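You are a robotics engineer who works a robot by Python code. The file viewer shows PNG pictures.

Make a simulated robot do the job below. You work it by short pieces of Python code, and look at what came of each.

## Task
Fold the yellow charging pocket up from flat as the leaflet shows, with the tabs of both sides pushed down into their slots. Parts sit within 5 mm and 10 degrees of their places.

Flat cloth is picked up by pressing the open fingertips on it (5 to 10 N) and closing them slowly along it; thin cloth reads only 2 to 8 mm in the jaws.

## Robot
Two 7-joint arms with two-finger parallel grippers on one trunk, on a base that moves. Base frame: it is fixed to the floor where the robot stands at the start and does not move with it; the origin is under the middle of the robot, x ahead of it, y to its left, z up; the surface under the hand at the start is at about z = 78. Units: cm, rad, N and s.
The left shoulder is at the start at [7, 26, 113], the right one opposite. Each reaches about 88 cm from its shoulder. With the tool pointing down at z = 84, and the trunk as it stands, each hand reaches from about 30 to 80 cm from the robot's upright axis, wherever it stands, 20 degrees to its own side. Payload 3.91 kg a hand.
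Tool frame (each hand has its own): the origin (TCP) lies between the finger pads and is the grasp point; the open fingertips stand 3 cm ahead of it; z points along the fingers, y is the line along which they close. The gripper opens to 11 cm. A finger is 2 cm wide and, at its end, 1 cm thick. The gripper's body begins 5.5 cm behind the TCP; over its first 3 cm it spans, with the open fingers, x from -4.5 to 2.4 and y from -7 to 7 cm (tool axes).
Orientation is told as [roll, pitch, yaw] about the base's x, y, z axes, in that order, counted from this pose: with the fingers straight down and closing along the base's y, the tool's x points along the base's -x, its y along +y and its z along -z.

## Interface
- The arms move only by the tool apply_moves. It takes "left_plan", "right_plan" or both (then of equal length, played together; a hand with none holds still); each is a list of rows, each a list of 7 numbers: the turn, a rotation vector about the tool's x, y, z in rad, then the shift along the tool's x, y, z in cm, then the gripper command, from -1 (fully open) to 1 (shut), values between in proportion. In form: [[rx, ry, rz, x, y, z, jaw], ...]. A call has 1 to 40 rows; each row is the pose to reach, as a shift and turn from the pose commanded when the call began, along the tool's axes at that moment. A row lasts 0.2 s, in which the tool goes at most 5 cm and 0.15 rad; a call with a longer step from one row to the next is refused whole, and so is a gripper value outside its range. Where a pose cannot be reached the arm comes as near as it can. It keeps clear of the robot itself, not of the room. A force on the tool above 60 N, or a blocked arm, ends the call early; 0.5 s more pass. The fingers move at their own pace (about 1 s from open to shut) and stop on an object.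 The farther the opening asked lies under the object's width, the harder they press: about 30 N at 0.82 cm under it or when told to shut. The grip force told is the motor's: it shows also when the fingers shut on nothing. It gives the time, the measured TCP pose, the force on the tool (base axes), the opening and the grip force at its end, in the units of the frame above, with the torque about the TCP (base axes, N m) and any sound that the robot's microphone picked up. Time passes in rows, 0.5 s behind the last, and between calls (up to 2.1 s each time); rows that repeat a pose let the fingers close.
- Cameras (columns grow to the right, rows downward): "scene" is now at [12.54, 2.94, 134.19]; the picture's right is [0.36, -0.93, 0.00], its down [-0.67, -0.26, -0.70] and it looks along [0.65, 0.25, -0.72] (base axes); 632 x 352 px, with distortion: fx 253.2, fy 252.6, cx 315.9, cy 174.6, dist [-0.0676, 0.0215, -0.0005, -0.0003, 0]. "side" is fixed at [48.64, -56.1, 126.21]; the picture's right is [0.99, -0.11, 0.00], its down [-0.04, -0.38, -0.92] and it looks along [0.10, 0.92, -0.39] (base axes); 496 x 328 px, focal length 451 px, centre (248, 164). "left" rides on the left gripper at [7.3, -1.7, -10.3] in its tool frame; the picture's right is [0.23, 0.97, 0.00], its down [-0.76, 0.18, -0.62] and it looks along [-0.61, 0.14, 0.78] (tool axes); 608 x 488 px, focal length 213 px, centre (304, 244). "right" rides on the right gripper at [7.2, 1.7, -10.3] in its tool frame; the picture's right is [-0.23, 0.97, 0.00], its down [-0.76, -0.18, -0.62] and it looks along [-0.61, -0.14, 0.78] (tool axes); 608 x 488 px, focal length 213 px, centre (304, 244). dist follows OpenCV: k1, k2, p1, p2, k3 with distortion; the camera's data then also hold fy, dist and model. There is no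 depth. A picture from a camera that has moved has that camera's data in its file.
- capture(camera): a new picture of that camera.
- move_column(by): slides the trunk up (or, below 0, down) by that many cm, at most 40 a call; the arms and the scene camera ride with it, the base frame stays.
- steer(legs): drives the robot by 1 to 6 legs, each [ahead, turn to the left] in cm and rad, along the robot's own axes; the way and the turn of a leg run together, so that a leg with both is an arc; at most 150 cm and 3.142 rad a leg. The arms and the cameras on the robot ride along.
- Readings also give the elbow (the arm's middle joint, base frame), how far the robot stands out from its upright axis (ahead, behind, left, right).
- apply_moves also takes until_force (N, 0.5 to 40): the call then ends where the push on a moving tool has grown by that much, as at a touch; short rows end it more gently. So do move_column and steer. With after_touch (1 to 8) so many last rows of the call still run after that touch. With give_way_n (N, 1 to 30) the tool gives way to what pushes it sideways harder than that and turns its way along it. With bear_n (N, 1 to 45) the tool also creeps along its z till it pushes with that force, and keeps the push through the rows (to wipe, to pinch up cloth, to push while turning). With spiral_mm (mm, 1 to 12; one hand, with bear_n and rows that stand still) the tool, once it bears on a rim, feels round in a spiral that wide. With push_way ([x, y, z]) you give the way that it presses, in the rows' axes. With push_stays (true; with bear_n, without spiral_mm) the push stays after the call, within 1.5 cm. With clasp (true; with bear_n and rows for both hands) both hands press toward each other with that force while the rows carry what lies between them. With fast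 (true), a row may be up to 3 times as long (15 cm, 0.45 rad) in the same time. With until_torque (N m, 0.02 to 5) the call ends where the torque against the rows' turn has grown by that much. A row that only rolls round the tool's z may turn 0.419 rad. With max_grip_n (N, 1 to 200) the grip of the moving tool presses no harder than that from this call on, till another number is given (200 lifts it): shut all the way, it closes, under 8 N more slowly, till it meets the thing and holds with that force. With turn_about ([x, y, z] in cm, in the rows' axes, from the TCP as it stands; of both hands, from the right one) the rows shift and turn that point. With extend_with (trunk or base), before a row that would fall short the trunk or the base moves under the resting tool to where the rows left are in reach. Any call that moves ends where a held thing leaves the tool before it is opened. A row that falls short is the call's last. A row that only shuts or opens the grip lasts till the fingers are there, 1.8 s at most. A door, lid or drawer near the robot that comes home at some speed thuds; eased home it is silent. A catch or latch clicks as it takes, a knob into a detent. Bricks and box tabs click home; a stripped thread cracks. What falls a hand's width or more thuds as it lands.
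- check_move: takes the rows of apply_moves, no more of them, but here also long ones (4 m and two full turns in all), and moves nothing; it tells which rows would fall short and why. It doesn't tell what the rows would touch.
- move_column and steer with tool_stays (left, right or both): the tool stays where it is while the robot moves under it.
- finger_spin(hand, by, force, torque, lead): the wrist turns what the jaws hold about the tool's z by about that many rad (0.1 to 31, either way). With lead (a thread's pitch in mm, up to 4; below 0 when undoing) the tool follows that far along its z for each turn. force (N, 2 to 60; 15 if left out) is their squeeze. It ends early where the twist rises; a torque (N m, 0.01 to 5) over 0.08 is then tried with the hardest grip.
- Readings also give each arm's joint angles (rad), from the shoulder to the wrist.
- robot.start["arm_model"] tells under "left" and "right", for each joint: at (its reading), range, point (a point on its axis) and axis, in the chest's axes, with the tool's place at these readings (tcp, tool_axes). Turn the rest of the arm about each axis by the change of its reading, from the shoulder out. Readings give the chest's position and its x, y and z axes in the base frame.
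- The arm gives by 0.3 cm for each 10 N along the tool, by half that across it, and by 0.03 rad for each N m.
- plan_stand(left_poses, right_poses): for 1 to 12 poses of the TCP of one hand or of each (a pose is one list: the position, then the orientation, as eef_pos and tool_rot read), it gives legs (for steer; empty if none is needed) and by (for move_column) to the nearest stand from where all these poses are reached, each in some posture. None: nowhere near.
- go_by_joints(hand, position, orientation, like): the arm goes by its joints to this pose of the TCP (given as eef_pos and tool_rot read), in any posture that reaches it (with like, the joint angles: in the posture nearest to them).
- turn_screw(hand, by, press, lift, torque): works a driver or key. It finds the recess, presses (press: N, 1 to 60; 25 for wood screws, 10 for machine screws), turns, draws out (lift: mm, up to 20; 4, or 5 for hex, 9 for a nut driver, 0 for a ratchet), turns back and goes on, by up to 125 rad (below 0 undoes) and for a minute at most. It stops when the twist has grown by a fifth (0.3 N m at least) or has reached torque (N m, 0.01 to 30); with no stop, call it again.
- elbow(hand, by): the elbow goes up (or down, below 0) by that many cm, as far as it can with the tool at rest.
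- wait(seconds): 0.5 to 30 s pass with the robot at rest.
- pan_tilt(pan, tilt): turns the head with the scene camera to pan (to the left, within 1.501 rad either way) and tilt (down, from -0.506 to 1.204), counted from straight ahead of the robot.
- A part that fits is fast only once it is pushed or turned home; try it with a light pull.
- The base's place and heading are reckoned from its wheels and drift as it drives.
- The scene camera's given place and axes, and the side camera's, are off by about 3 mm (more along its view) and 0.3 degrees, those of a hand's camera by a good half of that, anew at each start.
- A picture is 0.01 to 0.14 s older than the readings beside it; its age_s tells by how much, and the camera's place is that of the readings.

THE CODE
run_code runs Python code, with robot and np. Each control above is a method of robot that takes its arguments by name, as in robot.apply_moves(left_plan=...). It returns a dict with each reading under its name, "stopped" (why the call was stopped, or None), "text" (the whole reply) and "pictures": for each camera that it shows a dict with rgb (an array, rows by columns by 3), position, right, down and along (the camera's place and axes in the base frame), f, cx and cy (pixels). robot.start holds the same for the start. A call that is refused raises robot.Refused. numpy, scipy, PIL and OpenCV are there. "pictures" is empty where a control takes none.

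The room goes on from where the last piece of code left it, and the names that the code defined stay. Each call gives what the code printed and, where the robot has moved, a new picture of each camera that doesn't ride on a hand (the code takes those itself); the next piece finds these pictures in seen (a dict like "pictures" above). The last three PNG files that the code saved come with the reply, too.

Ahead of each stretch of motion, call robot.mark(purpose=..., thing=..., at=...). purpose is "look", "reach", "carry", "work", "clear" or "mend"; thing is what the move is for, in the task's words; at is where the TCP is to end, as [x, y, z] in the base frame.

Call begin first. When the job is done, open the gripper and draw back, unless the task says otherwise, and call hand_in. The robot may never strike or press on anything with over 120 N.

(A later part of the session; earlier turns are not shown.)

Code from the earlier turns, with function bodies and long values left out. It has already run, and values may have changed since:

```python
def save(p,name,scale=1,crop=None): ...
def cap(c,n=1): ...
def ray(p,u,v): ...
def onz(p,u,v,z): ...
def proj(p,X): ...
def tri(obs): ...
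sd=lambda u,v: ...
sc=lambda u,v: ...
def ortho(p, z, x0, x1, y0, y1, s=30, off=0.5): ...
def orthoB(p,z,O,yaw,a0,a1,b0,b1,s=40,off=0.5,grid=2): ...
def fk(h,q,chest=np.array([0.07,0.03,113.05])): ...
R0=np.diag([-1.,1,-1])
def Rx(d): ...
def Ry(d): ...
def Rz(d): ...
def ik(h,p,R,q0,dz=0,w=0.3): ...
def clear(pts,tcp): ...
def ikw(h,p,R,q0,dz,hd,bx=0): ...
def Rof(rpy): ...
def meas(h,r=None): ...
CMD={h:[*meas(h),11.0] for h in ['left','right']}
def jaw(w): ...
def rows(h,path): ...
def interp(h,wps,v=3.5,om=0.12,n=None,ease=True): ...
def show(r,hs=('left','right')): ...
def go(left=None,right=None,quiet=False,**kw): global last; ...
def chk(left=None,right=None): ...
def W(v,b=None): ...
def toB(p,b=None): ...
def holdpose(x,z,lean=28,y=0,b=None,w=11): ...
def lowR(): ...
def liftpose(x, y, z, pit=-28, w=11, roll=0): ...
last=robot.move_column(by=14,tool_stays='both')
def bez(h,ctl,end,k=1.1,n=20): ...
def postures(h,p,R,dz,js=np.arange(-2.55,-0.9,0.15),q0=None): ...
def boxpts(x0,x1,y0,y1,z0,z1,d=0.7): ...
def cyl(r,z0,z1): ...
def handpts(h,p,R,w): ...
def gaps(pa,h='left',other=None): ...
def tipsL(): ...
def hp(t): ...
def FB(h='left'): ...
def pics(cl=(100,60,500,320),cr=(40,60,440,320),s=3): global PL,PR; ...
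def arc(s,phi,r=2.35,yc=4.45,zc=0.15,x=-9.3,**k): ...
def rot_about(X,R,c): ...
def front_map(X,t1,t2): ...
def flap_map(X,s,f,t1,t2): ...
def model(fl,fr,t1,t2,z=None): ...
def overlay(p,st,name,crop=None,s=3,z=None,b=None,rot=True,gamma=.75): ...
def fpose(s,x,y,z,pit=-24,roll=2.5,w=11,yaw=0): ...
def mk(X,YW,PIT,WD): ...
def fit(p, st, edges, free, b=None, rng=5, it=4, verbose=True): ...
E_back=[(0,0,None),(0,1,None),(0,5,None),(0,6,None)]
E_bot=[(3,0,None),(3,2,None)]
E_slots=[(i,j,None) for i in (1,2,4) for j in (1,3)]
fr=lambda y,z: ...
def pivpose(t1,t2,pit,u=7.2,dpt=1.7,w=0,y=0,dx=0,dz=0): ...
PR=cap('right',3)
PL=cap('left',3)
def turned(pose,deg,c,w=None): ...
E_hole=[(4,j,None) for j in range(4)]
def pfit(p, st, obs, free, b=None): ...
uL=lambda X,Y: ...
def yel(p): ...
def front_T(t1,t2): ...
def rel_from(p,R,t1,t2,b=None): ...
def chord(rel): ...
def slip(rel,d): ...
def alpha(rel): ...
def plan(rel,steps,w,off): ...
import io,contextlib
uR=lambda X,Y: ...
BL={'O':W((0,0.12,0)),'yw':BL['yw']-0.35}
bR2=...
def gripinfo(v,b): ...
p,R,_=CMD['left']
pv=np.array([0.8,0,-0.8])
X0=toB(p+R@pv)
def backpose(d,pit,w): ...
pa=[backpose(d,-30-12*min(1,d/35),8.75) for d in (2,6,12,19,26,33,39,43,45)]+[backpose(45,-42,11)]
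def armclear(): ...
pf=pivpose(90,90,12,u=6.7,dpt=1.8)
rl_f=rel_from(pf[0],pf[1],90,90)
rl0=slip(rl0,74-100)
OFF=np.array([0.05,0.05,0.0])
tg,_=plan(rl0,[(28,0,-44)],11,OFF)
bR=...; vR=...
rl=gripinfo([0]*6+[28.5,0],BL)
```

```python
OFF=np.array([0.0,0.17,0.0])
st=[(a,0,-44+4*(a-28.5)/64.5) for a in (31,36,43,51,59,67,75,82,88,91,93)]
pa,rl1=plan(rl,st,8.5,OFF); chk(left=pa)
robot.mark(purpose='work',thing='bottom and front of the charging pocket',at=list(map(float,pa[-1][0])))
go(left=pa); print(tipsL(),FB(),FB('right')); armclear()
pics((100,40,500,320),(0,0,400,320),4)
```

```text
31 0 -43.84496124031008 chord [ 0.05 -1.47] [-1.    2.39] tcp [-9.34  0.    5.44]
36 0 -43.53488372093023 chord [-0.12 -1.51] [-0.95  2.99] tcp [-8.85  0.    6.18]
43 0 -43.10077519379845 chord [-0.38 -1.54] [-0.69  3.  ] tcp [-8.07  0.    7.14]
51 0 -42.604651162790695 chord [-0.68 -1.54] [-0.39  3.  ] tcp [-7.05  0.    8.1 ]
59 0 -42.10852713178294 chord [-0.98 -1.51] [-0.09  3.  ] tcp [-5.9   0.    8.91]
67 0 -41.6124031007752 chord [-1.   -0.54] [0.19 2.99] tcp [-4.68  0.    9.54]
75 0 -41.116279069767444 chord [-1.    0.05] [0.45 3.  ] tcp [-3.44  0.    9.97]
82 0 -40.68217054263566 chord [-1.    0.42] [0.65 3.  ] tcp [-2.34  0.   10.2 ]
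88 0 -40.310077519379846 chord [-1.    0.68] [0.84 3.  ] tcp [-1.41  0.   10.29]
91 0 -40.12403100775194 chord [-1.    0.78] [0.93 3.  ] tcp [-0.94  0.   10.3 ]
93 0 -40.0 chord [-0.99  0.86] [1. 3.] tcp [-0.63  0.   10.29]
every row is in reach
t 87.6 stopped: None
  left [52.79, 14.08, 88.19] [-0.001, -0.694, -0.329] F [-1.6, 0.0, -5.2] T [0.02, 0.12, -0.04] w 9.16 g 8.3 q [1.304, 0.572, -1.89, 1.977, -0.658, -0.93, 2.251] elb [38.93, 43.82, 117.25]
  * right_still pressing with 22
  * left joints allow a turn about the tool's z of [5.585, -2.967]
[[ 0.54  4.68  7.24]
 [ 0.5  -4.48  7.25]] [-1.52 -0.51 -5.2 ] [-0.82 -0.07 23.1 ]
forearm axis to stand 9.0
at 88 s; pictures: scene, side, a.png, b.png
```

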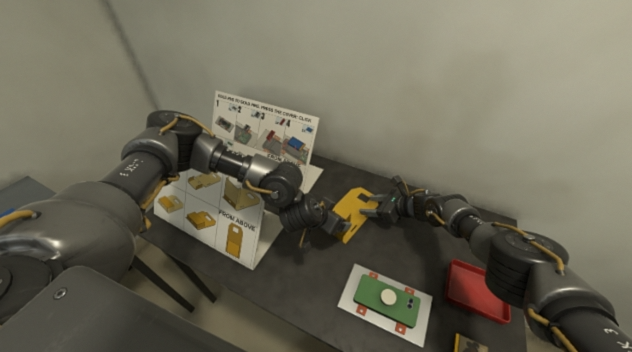

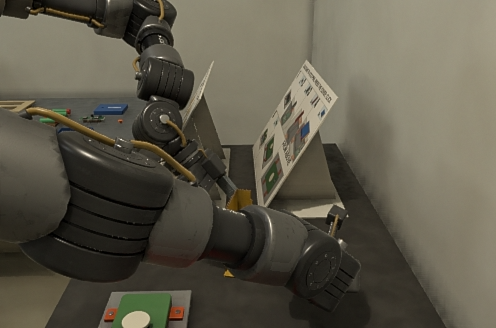

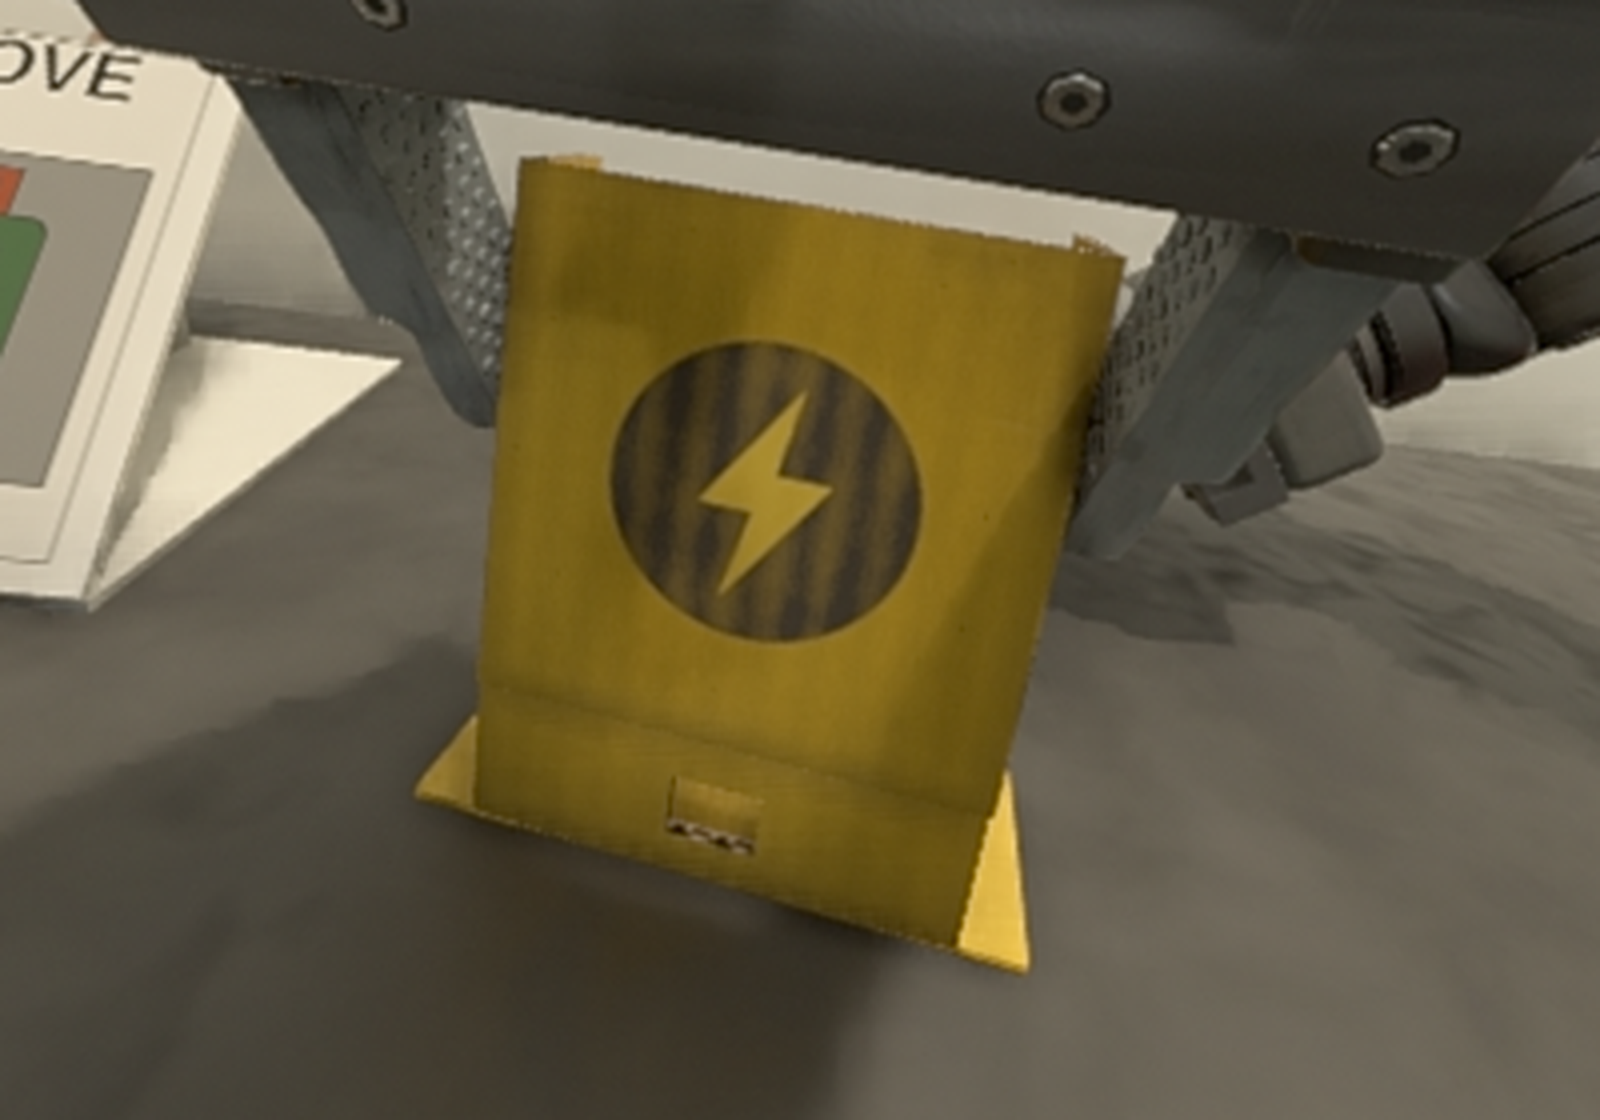

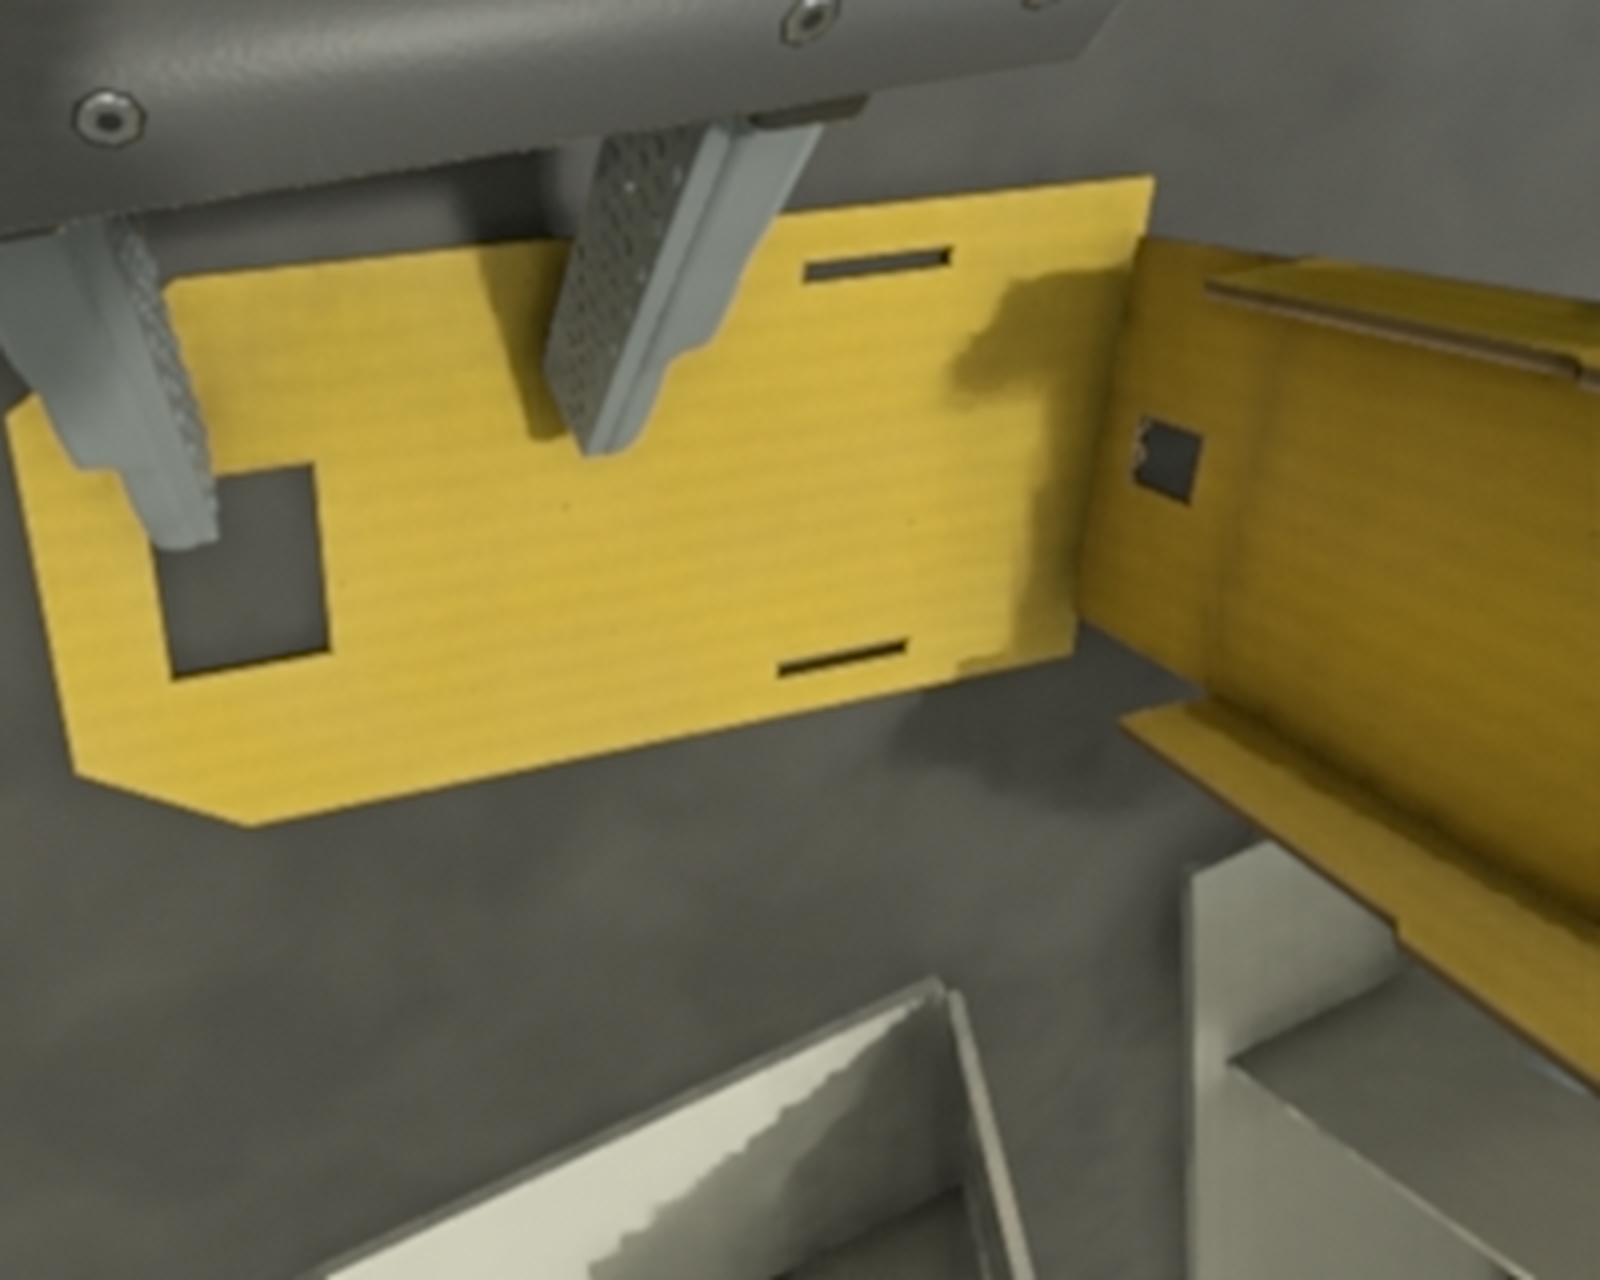

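```python
KR=[('K',(0,-5.8,.27),uR(1155,176)),('K',(0,5.8,.27),uR(1074,653)),('K',(6.35,4.6,.27),uR(843,657)),('K',(6.35,-4.6,.27),uR(877,264)),('K',(19.9,5.8,.27),uR(251,827))]
vR,bR=pfit(PR,(92,92,90,0),KR+[('B',(-1.88,.78,.27),uR(1191,505)),('B',(-1.88,-.78,.27),uR(1204,434)),('L',(-3.08,7.26,.27),uR(1121,719)),('R',(-3.08,-7.26,0),uR(1208,280)),('L',(-7.33,7.26,.27),uR(1395,914)),('R',(-7.33,-7.26,0),uR(1578,358))],['x','y','z','yaw','fl','fr','t1','t2'],b=bR)
obs=[('F',(-12.15,4.65,0),uL(521,160)),('F',(-12.15,-4.65,0),uL(1126,259)),('K',(0,5.8,.27),uL(415,791)),('K',(0,-5.8,.27),uL(1030,968)),('B',(-1.88,.78,0),uL(671,776)),('B',(-.73,-.78,0),uL(754,857)),('B',(-2.72,4.58,0),uL(479,680)),('B',(-2.72,-4.58,0),uL(990,812))]
v,b=pfit(PL,vR[4:],obs,['x','y','z','yaw','t1','t2']); rl=gripinfo(v,b); print(chord(rl)[1][[0,-1]],rl1[0]); print(toB(CMD['left'][0]),toB(meas('left')[0]))
```

```text
{'x': -0.01, 'y': 0.22, 'z': -0.07, 'yaw': -0.49, 'fl': 88.61, 'fr': 93.44, 't1': 83.84, 't2': 6.36} rms 0.34
{'x': -0.11, 'y': 0.11, 'z': -0.24, 'yaw': -0.27, 't1': 89.77, 't2': 0.7} rms 0.56
alpha 130.23734626825774 len 3.1 corner in tool [-1.85  0.01 -1.07] tcp in front [-10.14  -0.01  -0.59]
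[[-1.   -0.   -0.06]
 [ 1.    0.    2.3 ]] [-9.95  0.08 -1.18]
[-0.63  0.17 10.29] [-0.63  0.11 10.19]
at 88 s; pictures: none, as the robot has not moved
```

```python
OFF=np.array([-0.1,0.2,-0.3])
st=[(90,a,-40+a) for a in (2,6,11,17,23,29,35,41,46,50,52)]
with contextlib.redirect_stdout(io.StringIO()):
    pa,rl1=plan(rl,st,8.3,OFF); rest,_=plan(rl1,[(90,a,12) for a in (65,80,90)],8.3,OFF)
t=robot.check_move(left_plan=rows('left',pa+rest))['text']; print(t)
CMD['right'][0],CMD['right'][1]=meas('right'); gaps(pa[::3]+rest)
if 'short' not in t:
    robot.mark(purpose='work',thing='front of the charging pocket',at=list(map(float,rest[-1][0])))
    go(left=pa,max_grip_n=22); print(tipsL(),FB(),FB('right')); armclear()
    pics((100,40,500,320),(0,0,400,320),4)
```

```text
every row is in reach
stand/other hand/table
 [[ 7.55  8.51 10.84 10.56 10.41 10.27 10.21]
 [ 8.39  7.13  5.8   4.41  3.49  2.78  2.2 ]
 [ 7.17  6.86  6.12  4.9   3.43  1.8   0.66]]
t 90.2 stopped: None
  left [58.5, 12.16, 86.07] [-0.009, 0.205, -0.331] F [0.7, -1.4, 3.3] T [-0.15, 0.03, -0.23] w 9.02 g 17.1 q [1.452, -0.058, -2.129, 0.752, -1.272, 0.421, 2.094] elb [44.0, 21.37, 121.18]
  * right_still pressing with 22
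  * left joints allow a turn about the tool's z of [5.411, -1.047]
[[ 3.82  4.61  5.3 ]
 [ 3.79 -4.41  5.38]] [ 1.11 -1.1   3.3 ] [ 1.3   0.23 21.9 ]
forearm axis to stand 16.5
at 90 s; pictures: scene, side, a.png, b.png
```

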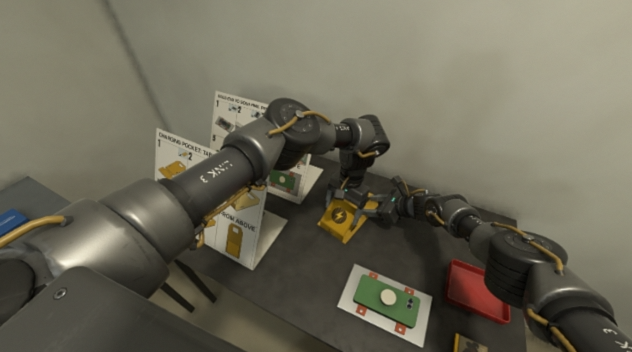

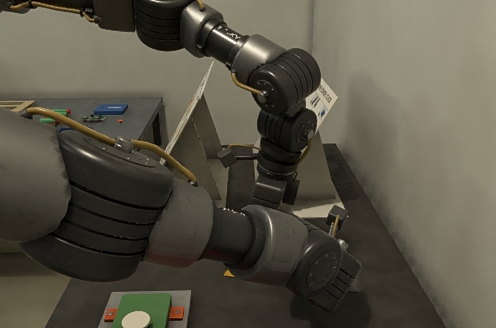

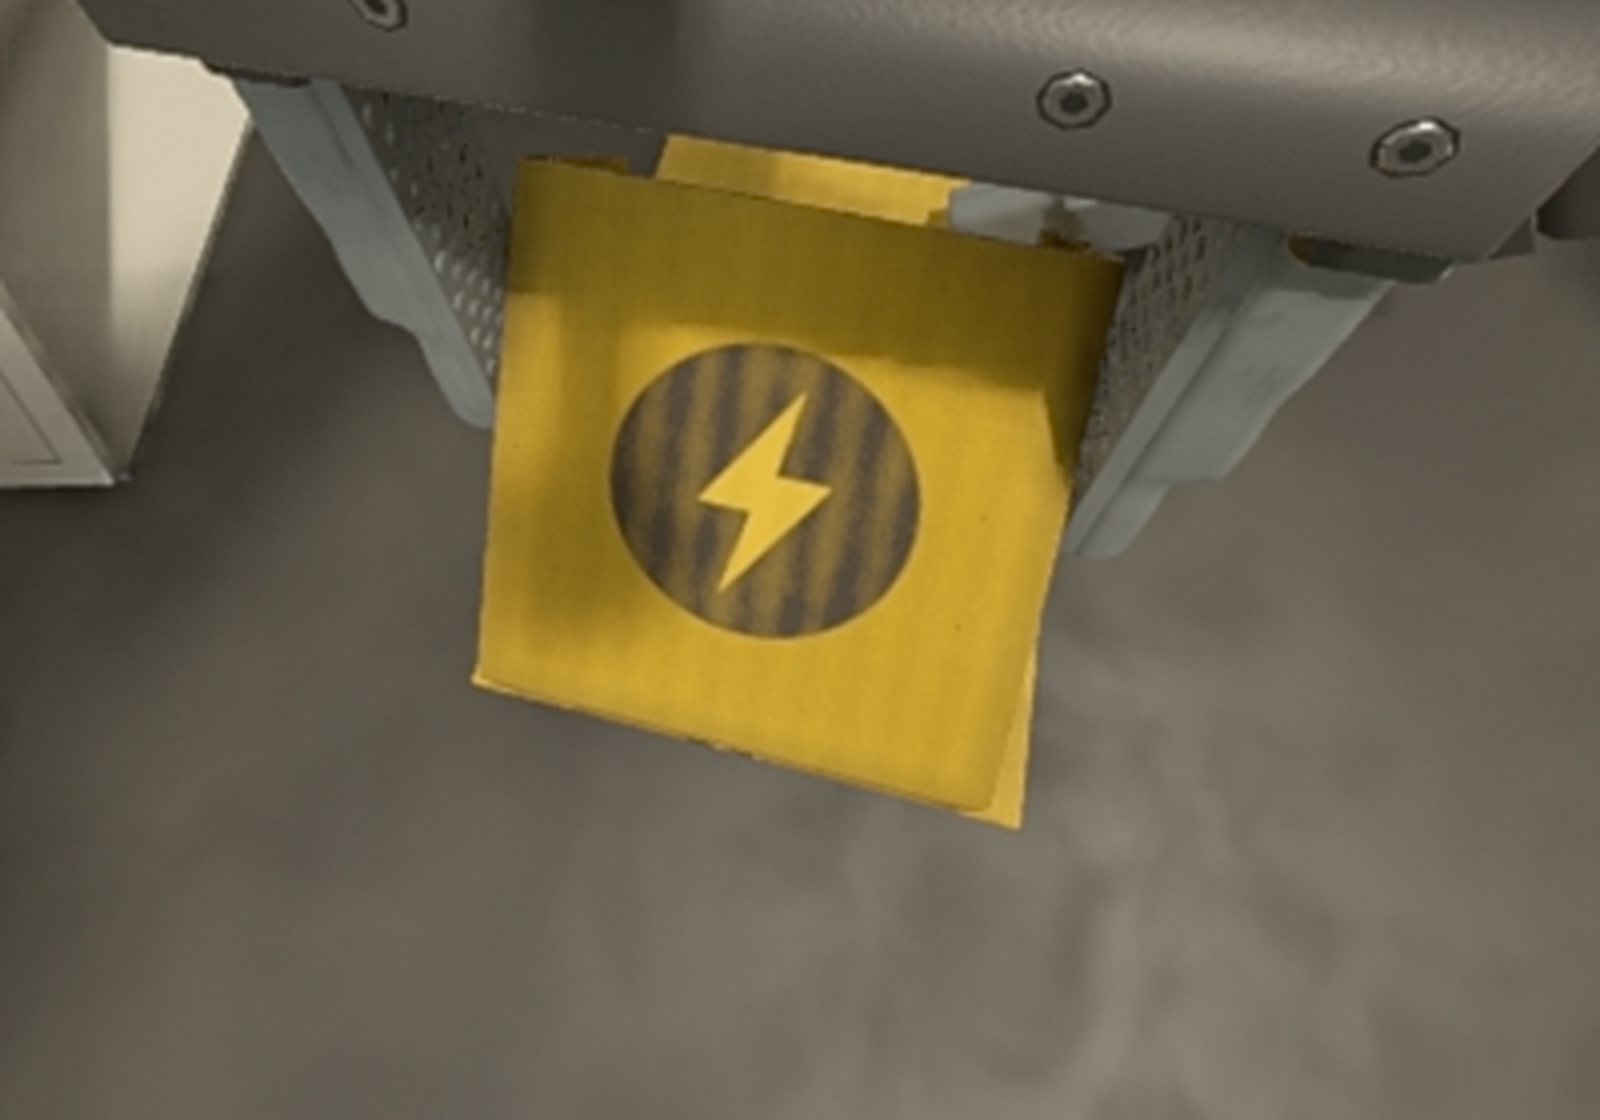

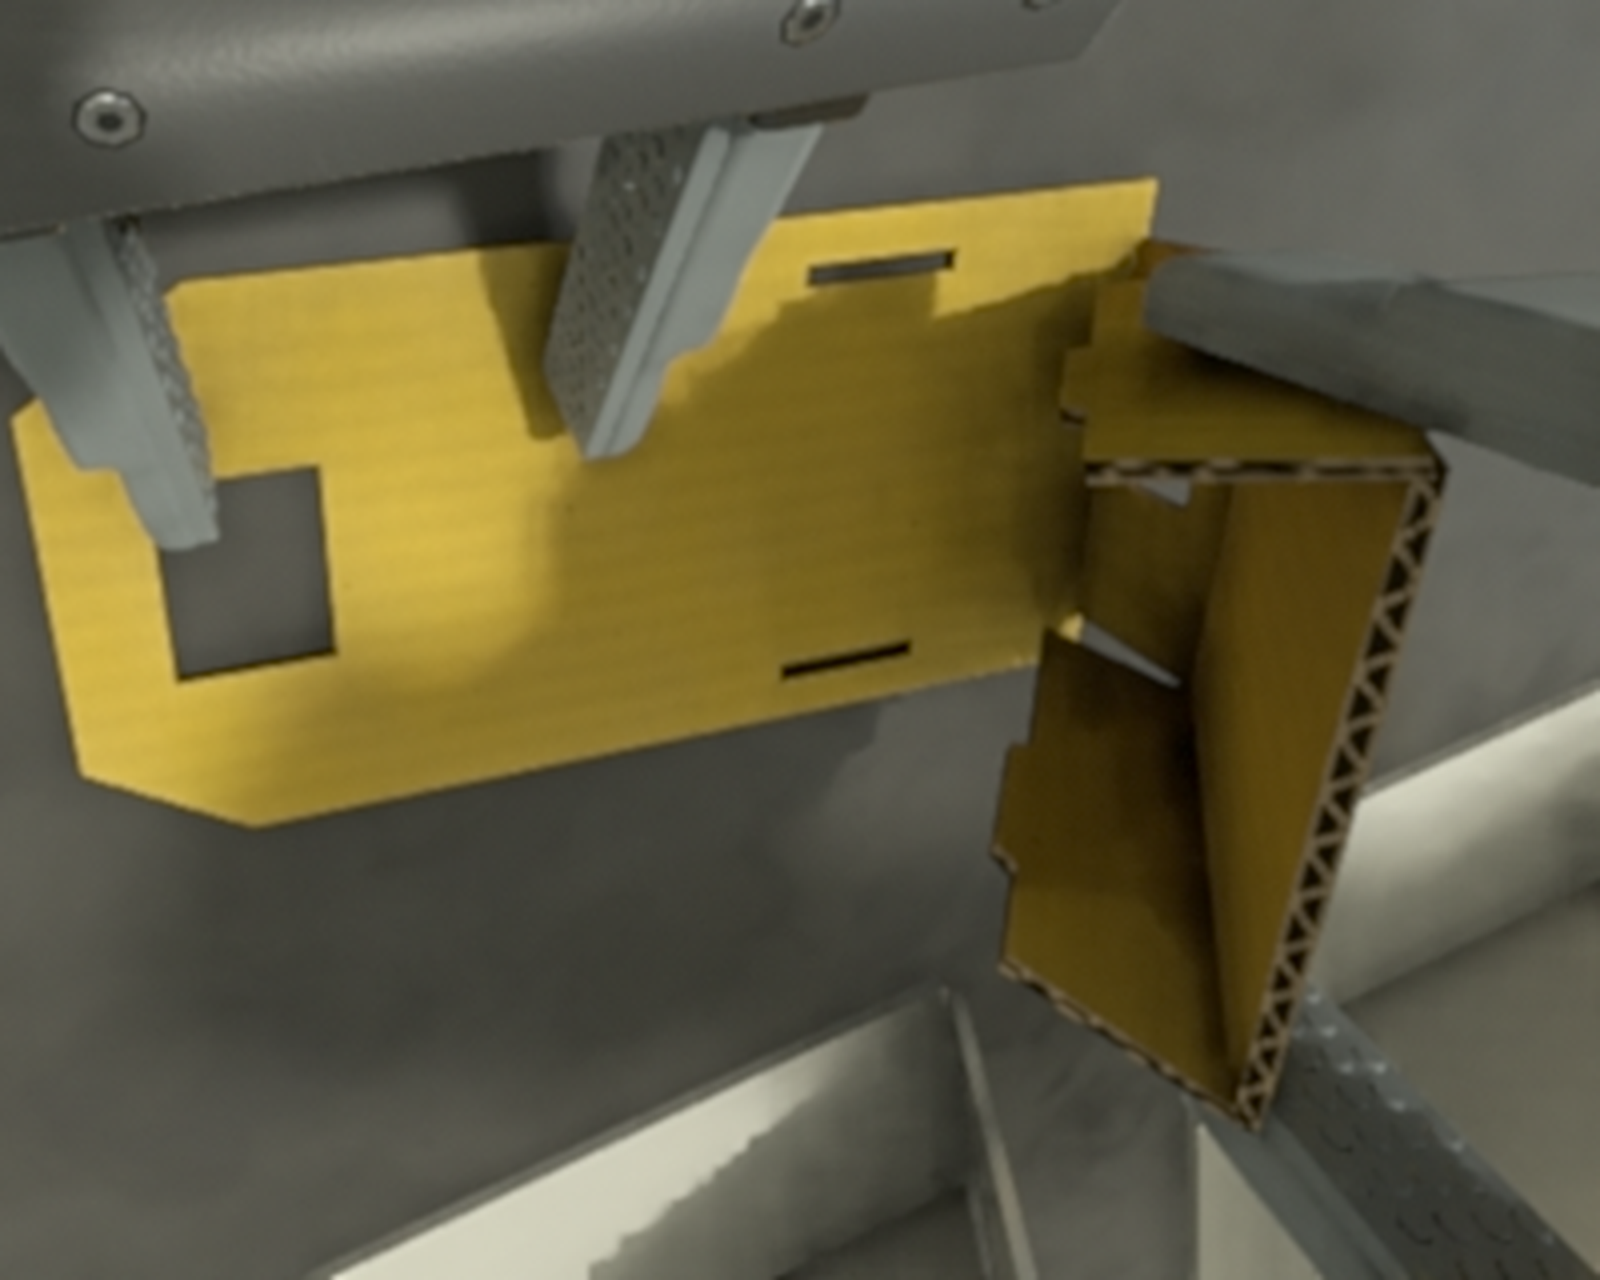

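```python
KR=[('K',(0,-5.8,.27),uR(1159,178)),('K',(6.35,4.6,.27),uR(846,660)),('K',(6.35,-4.6,.27),uR(881,268)),('K',(19.9,5.8,.27),uR(257,828))]
vR,bR=pfit(PR,(97,97,88,55),KR+[('B',(-1.88,.78,.27),uR(1188,507)),('L',(-3.08,7.26,.27),uR(1046,627)),('L',(-12.15,7.26,.135),uR(1002,965)),('R',(-12.15,-7.26,.135),uR(1087,473)),('F',(-12.15,4.58,.135),uR(1248,1119)),('F',(-12.15,-4.58,.135),uR(1430,468))],['x','y','z','yaw','fl','fr','t1','t2'],b=bR)
obs=[('F',(-12.15,4.65,0),uL(521,160)),('F',(-12.15,-4.65,0),uL(1126,260)),('K',(0,5.8,.27),uL(473,683)),('K',(0,-5.8,.27),uL(1022,828)),('F',(-2.72,4.58,0),uL(481,676)),('F',(-2.72,-4.58,0),uL(988,807))]
v,b=pfit(PL,vR[4:],obs,['x','y','z','yaw','t1','t2']); rl=gripinfo(v,b); print(toB(CMD['left'][0]),toB(meas('left')[0]))
OFF=np.array([-0.05,0.2,-0.2])
pa,rl1=plan(rl,[(90,a,12) for a in (54,58,63,68,73,77,80,82)],8.6,OFF)
go(left=pa,max_grip_n=7); print(tipsL(),FB(),FB('right'))
pics((100,40,500,320),(0,0,400,320),4)
```

```text
{'x': 0.05, 'y': 0.06, 'z': -0.03, 'yaw': 0.2, 'fl': 101.11, 'fr': 106.19, 't1': 91.89, 't2': 48.21} rms 0.23
{'x': -0.16, 'y': 0.05, 'z': -0.13, 'yaw': -0.17, 't1': 93.65, 't2': 47.45} rms 0.25
alpha 129.35002338593344 len 3.16 corner in tool [-1.92 -0.09 -1.14] tcp in front [-10.05   0.08  -0.63]
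[5.45 0.2  7.84] [5.39 0.11 8.07]
90 54 12 chord [-1.   0.1] [0.99 2.31] tcp [5.58 0.   7.95]
90 58 12 chord [-0.99  0.25] [1.   2.17] tcp [5.83 0.   7.58]
90 63 12 chord [-1.   0.4] [0.99 2.01] tcp [6.1  0.   7.09]
90 68 12 chord [-1.    0.54] [0.99 1.88] tcp [6.33 0.   6.58]
90 73 12 chord [-1.    0.65] [0.99 1.76] tcp [6.52 0.   6.06]
90 77 12 chord [-1.    0.74] [0.99 1.67] tcp [6.63 0.   5.63]
90 80 12 chord [-0.99  0.81] [1.   1.61] tcp [6.7 0.  5.3]
90 82 12 chord [-1.    0.84] [0.99 1.57] tcp [6.74 0.   5.08]
t 92.1 stopped: None
  left [59.74, 11.58, 83.23] [0.008, 0.204, -0.321] F [1.4, 1.0, 1.9] T [0.17, -0.05, 0.02] w 9.15 g 6.5 q [1.367, -0.201, -2.353, 0.459, -1.211, 0.627, 2.032] elb [42.66, 16.31, 117.29]
  * right_still pressing with 22
  * left joints allow a turn about the tool's z of [5.236, -1.047]
[[ 5.15  4.55  2.53]
 [ 5.18 -4.6   2.46]] [1.01 1.4  1.9 ] [-0.66  0.09 21.7 ]
at 92 s; pictures: scene, side, a.png, b.png
```

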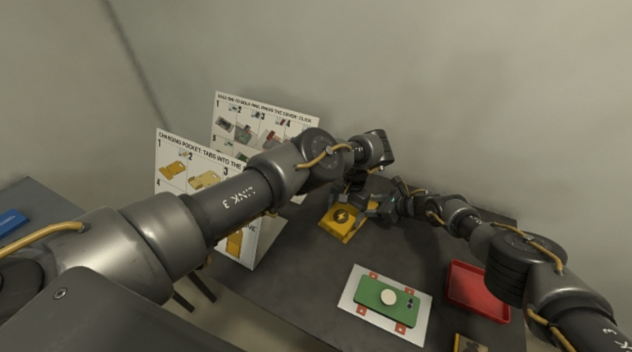

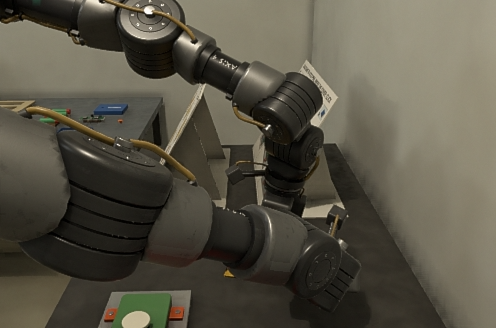

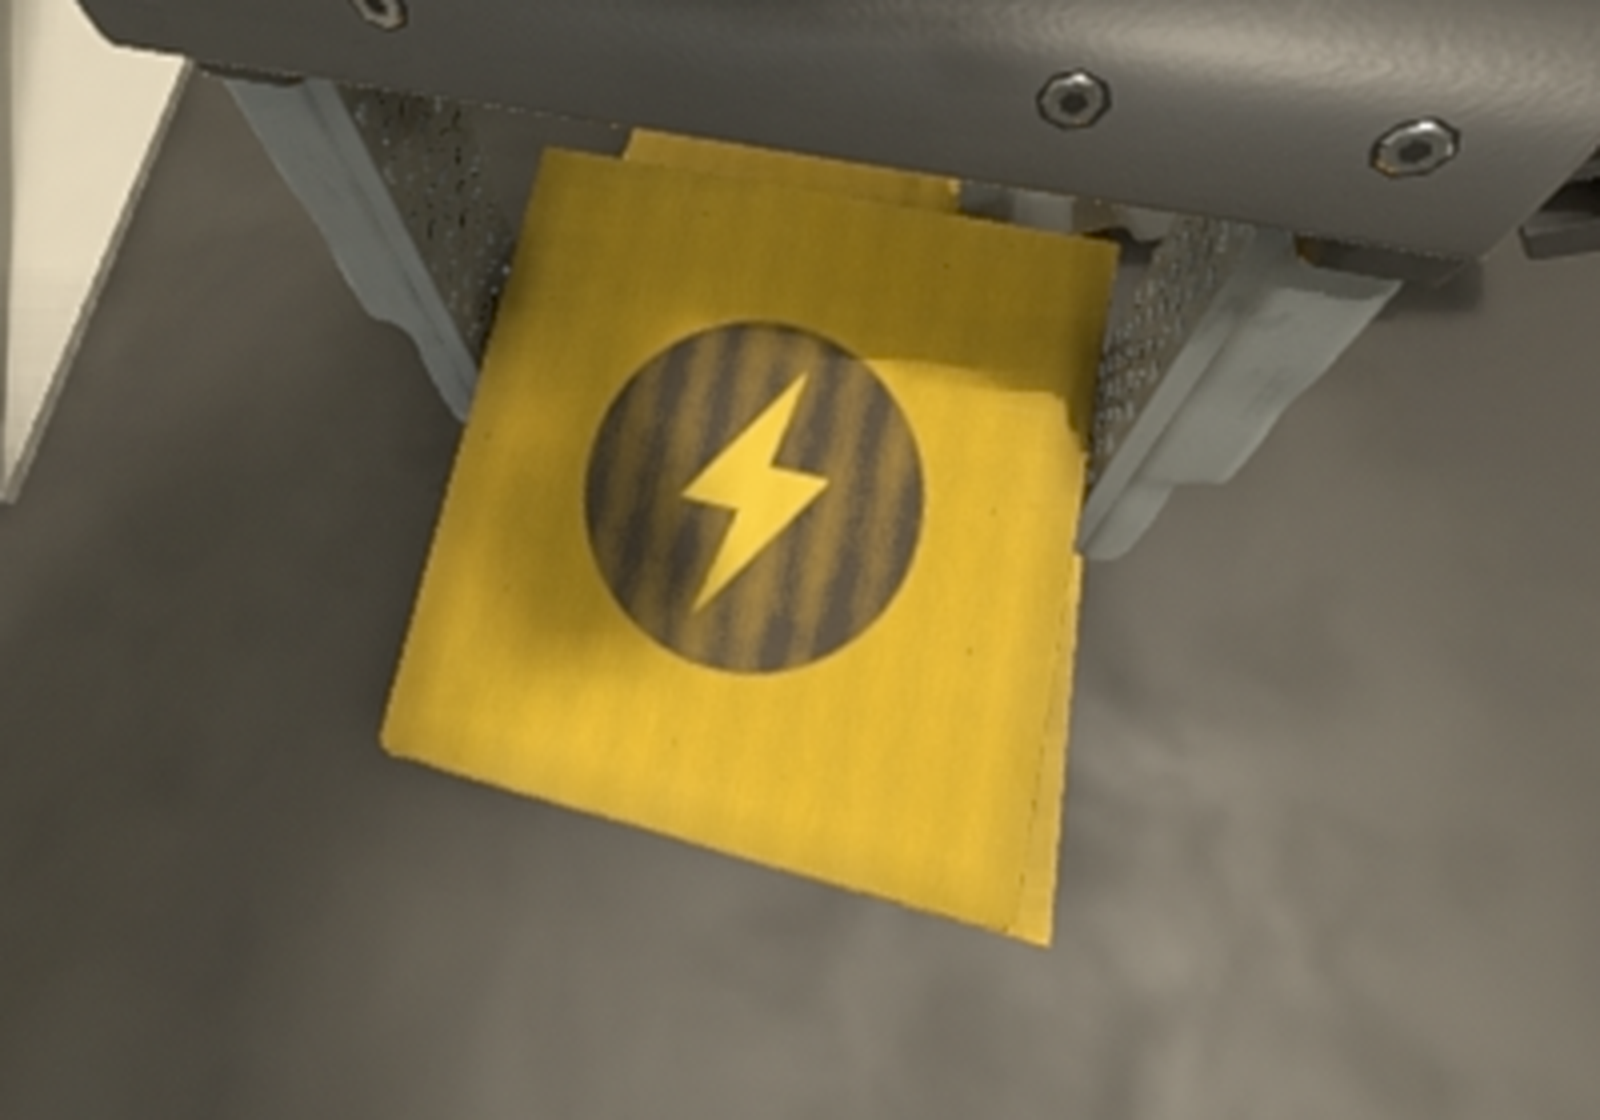

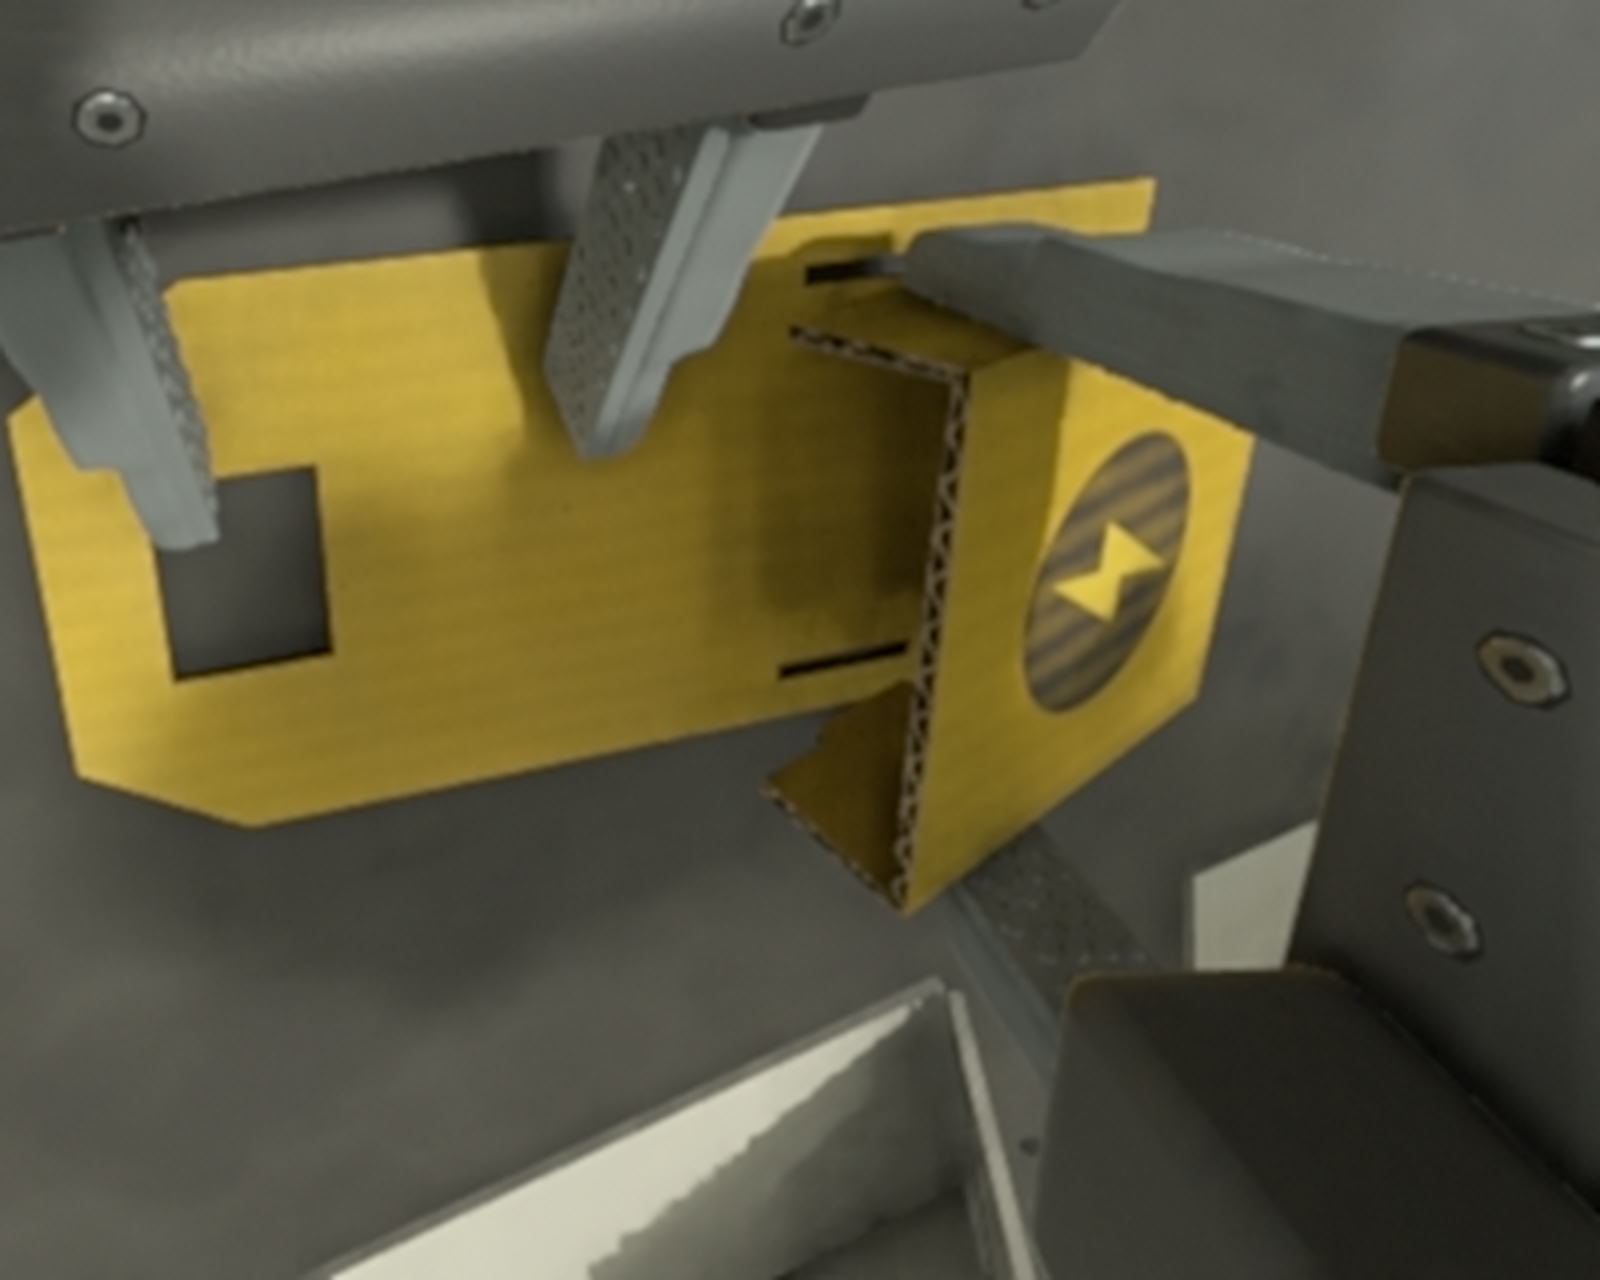

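```python
KR=[('K',(0,-5.8,.27),uR(1156,177)),('K',(6.35,4.6,.27),uR(843,659)),('K',(8,-4.6,.27),uR(805,276)),('K',(19.9,5.8,.27),uR(252,828))]
vR,bR=pfit(PR,(92,92,90,80),KR+[('L',(-12.15,7.26,.135),uR(763,787)),('R',(-12.15,-7.26,.135),uR(791,332)),('F',(-12.15,4.58,.135),uR(900,906)),('F',(-12.15,-4.58,.135),uR(961,377)),('F',(-2.72,4.58,0),uR(1196,697))],['x','y','z','yaw','fl','fr','t1','t2'],b=bR)
obs=[('F',(-12.15,4.65,0),uL(544,148)),('F',(-12.15,-4.65,0),uL(1118,243)),('K',(0,-5.8,.27),uL(1051,948)),('F',(-2.65,4.65,0),uL(381,750)),('F',(-2.65,-4.65,0),uL(1009,934))]
v,b=pfit(PL,vR[4:],obs,['x','y','z','yaw','t1','t2']); rl=gripinfo(v,b); print(toB(CMD['left'][0]),toB(meas('left')[0]))
def tabs(v):
    for s,f in ((1,v[4]),(-1,v[5])): print('tab',s,flap_map([(-7.5,s*7.57,.135),(-10.2,s*7.57,.135)],s,f,v[6],v[7]).ravel())
tabs(vR)
overlay(PR,vR[4:],'a.png',(70,80,240,290),7,b=bR,z=.135); overlay(PL,v[4:],'b.png',(200,60,430,300),6,b=b,z=0.0)
```

```text
{'x': 0.03, 'y': 0.02, 'z': -0.0, 'yaw': -0.17, 'fl': 91.58, 'fr': 90.72, 't1': 95.76, 't2': 68.09} rms 0.19
{'x': -0.24, 'y': 0.14, 'z': -0.22, 'yaw': -0.49, 't1': 96.53, 't2': 66.53} rms 0.5
alpha 151.36727444081905 len 2.28 corner in tool [-2.39  0.09 -0.78] tcp in front [-9.67 -0.11 -0.32]
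[6.69 0.2  4.88] [ 6.76 -0.04  5.23]
tab 1 [5.86 4.5  1.45 8.45 4.5  2.2 ]
tab -1 [ 5.86 -4.54  1.45  8.45 -4.54  2.2 ]
at 92 s; pictures: a.png, b.png
```

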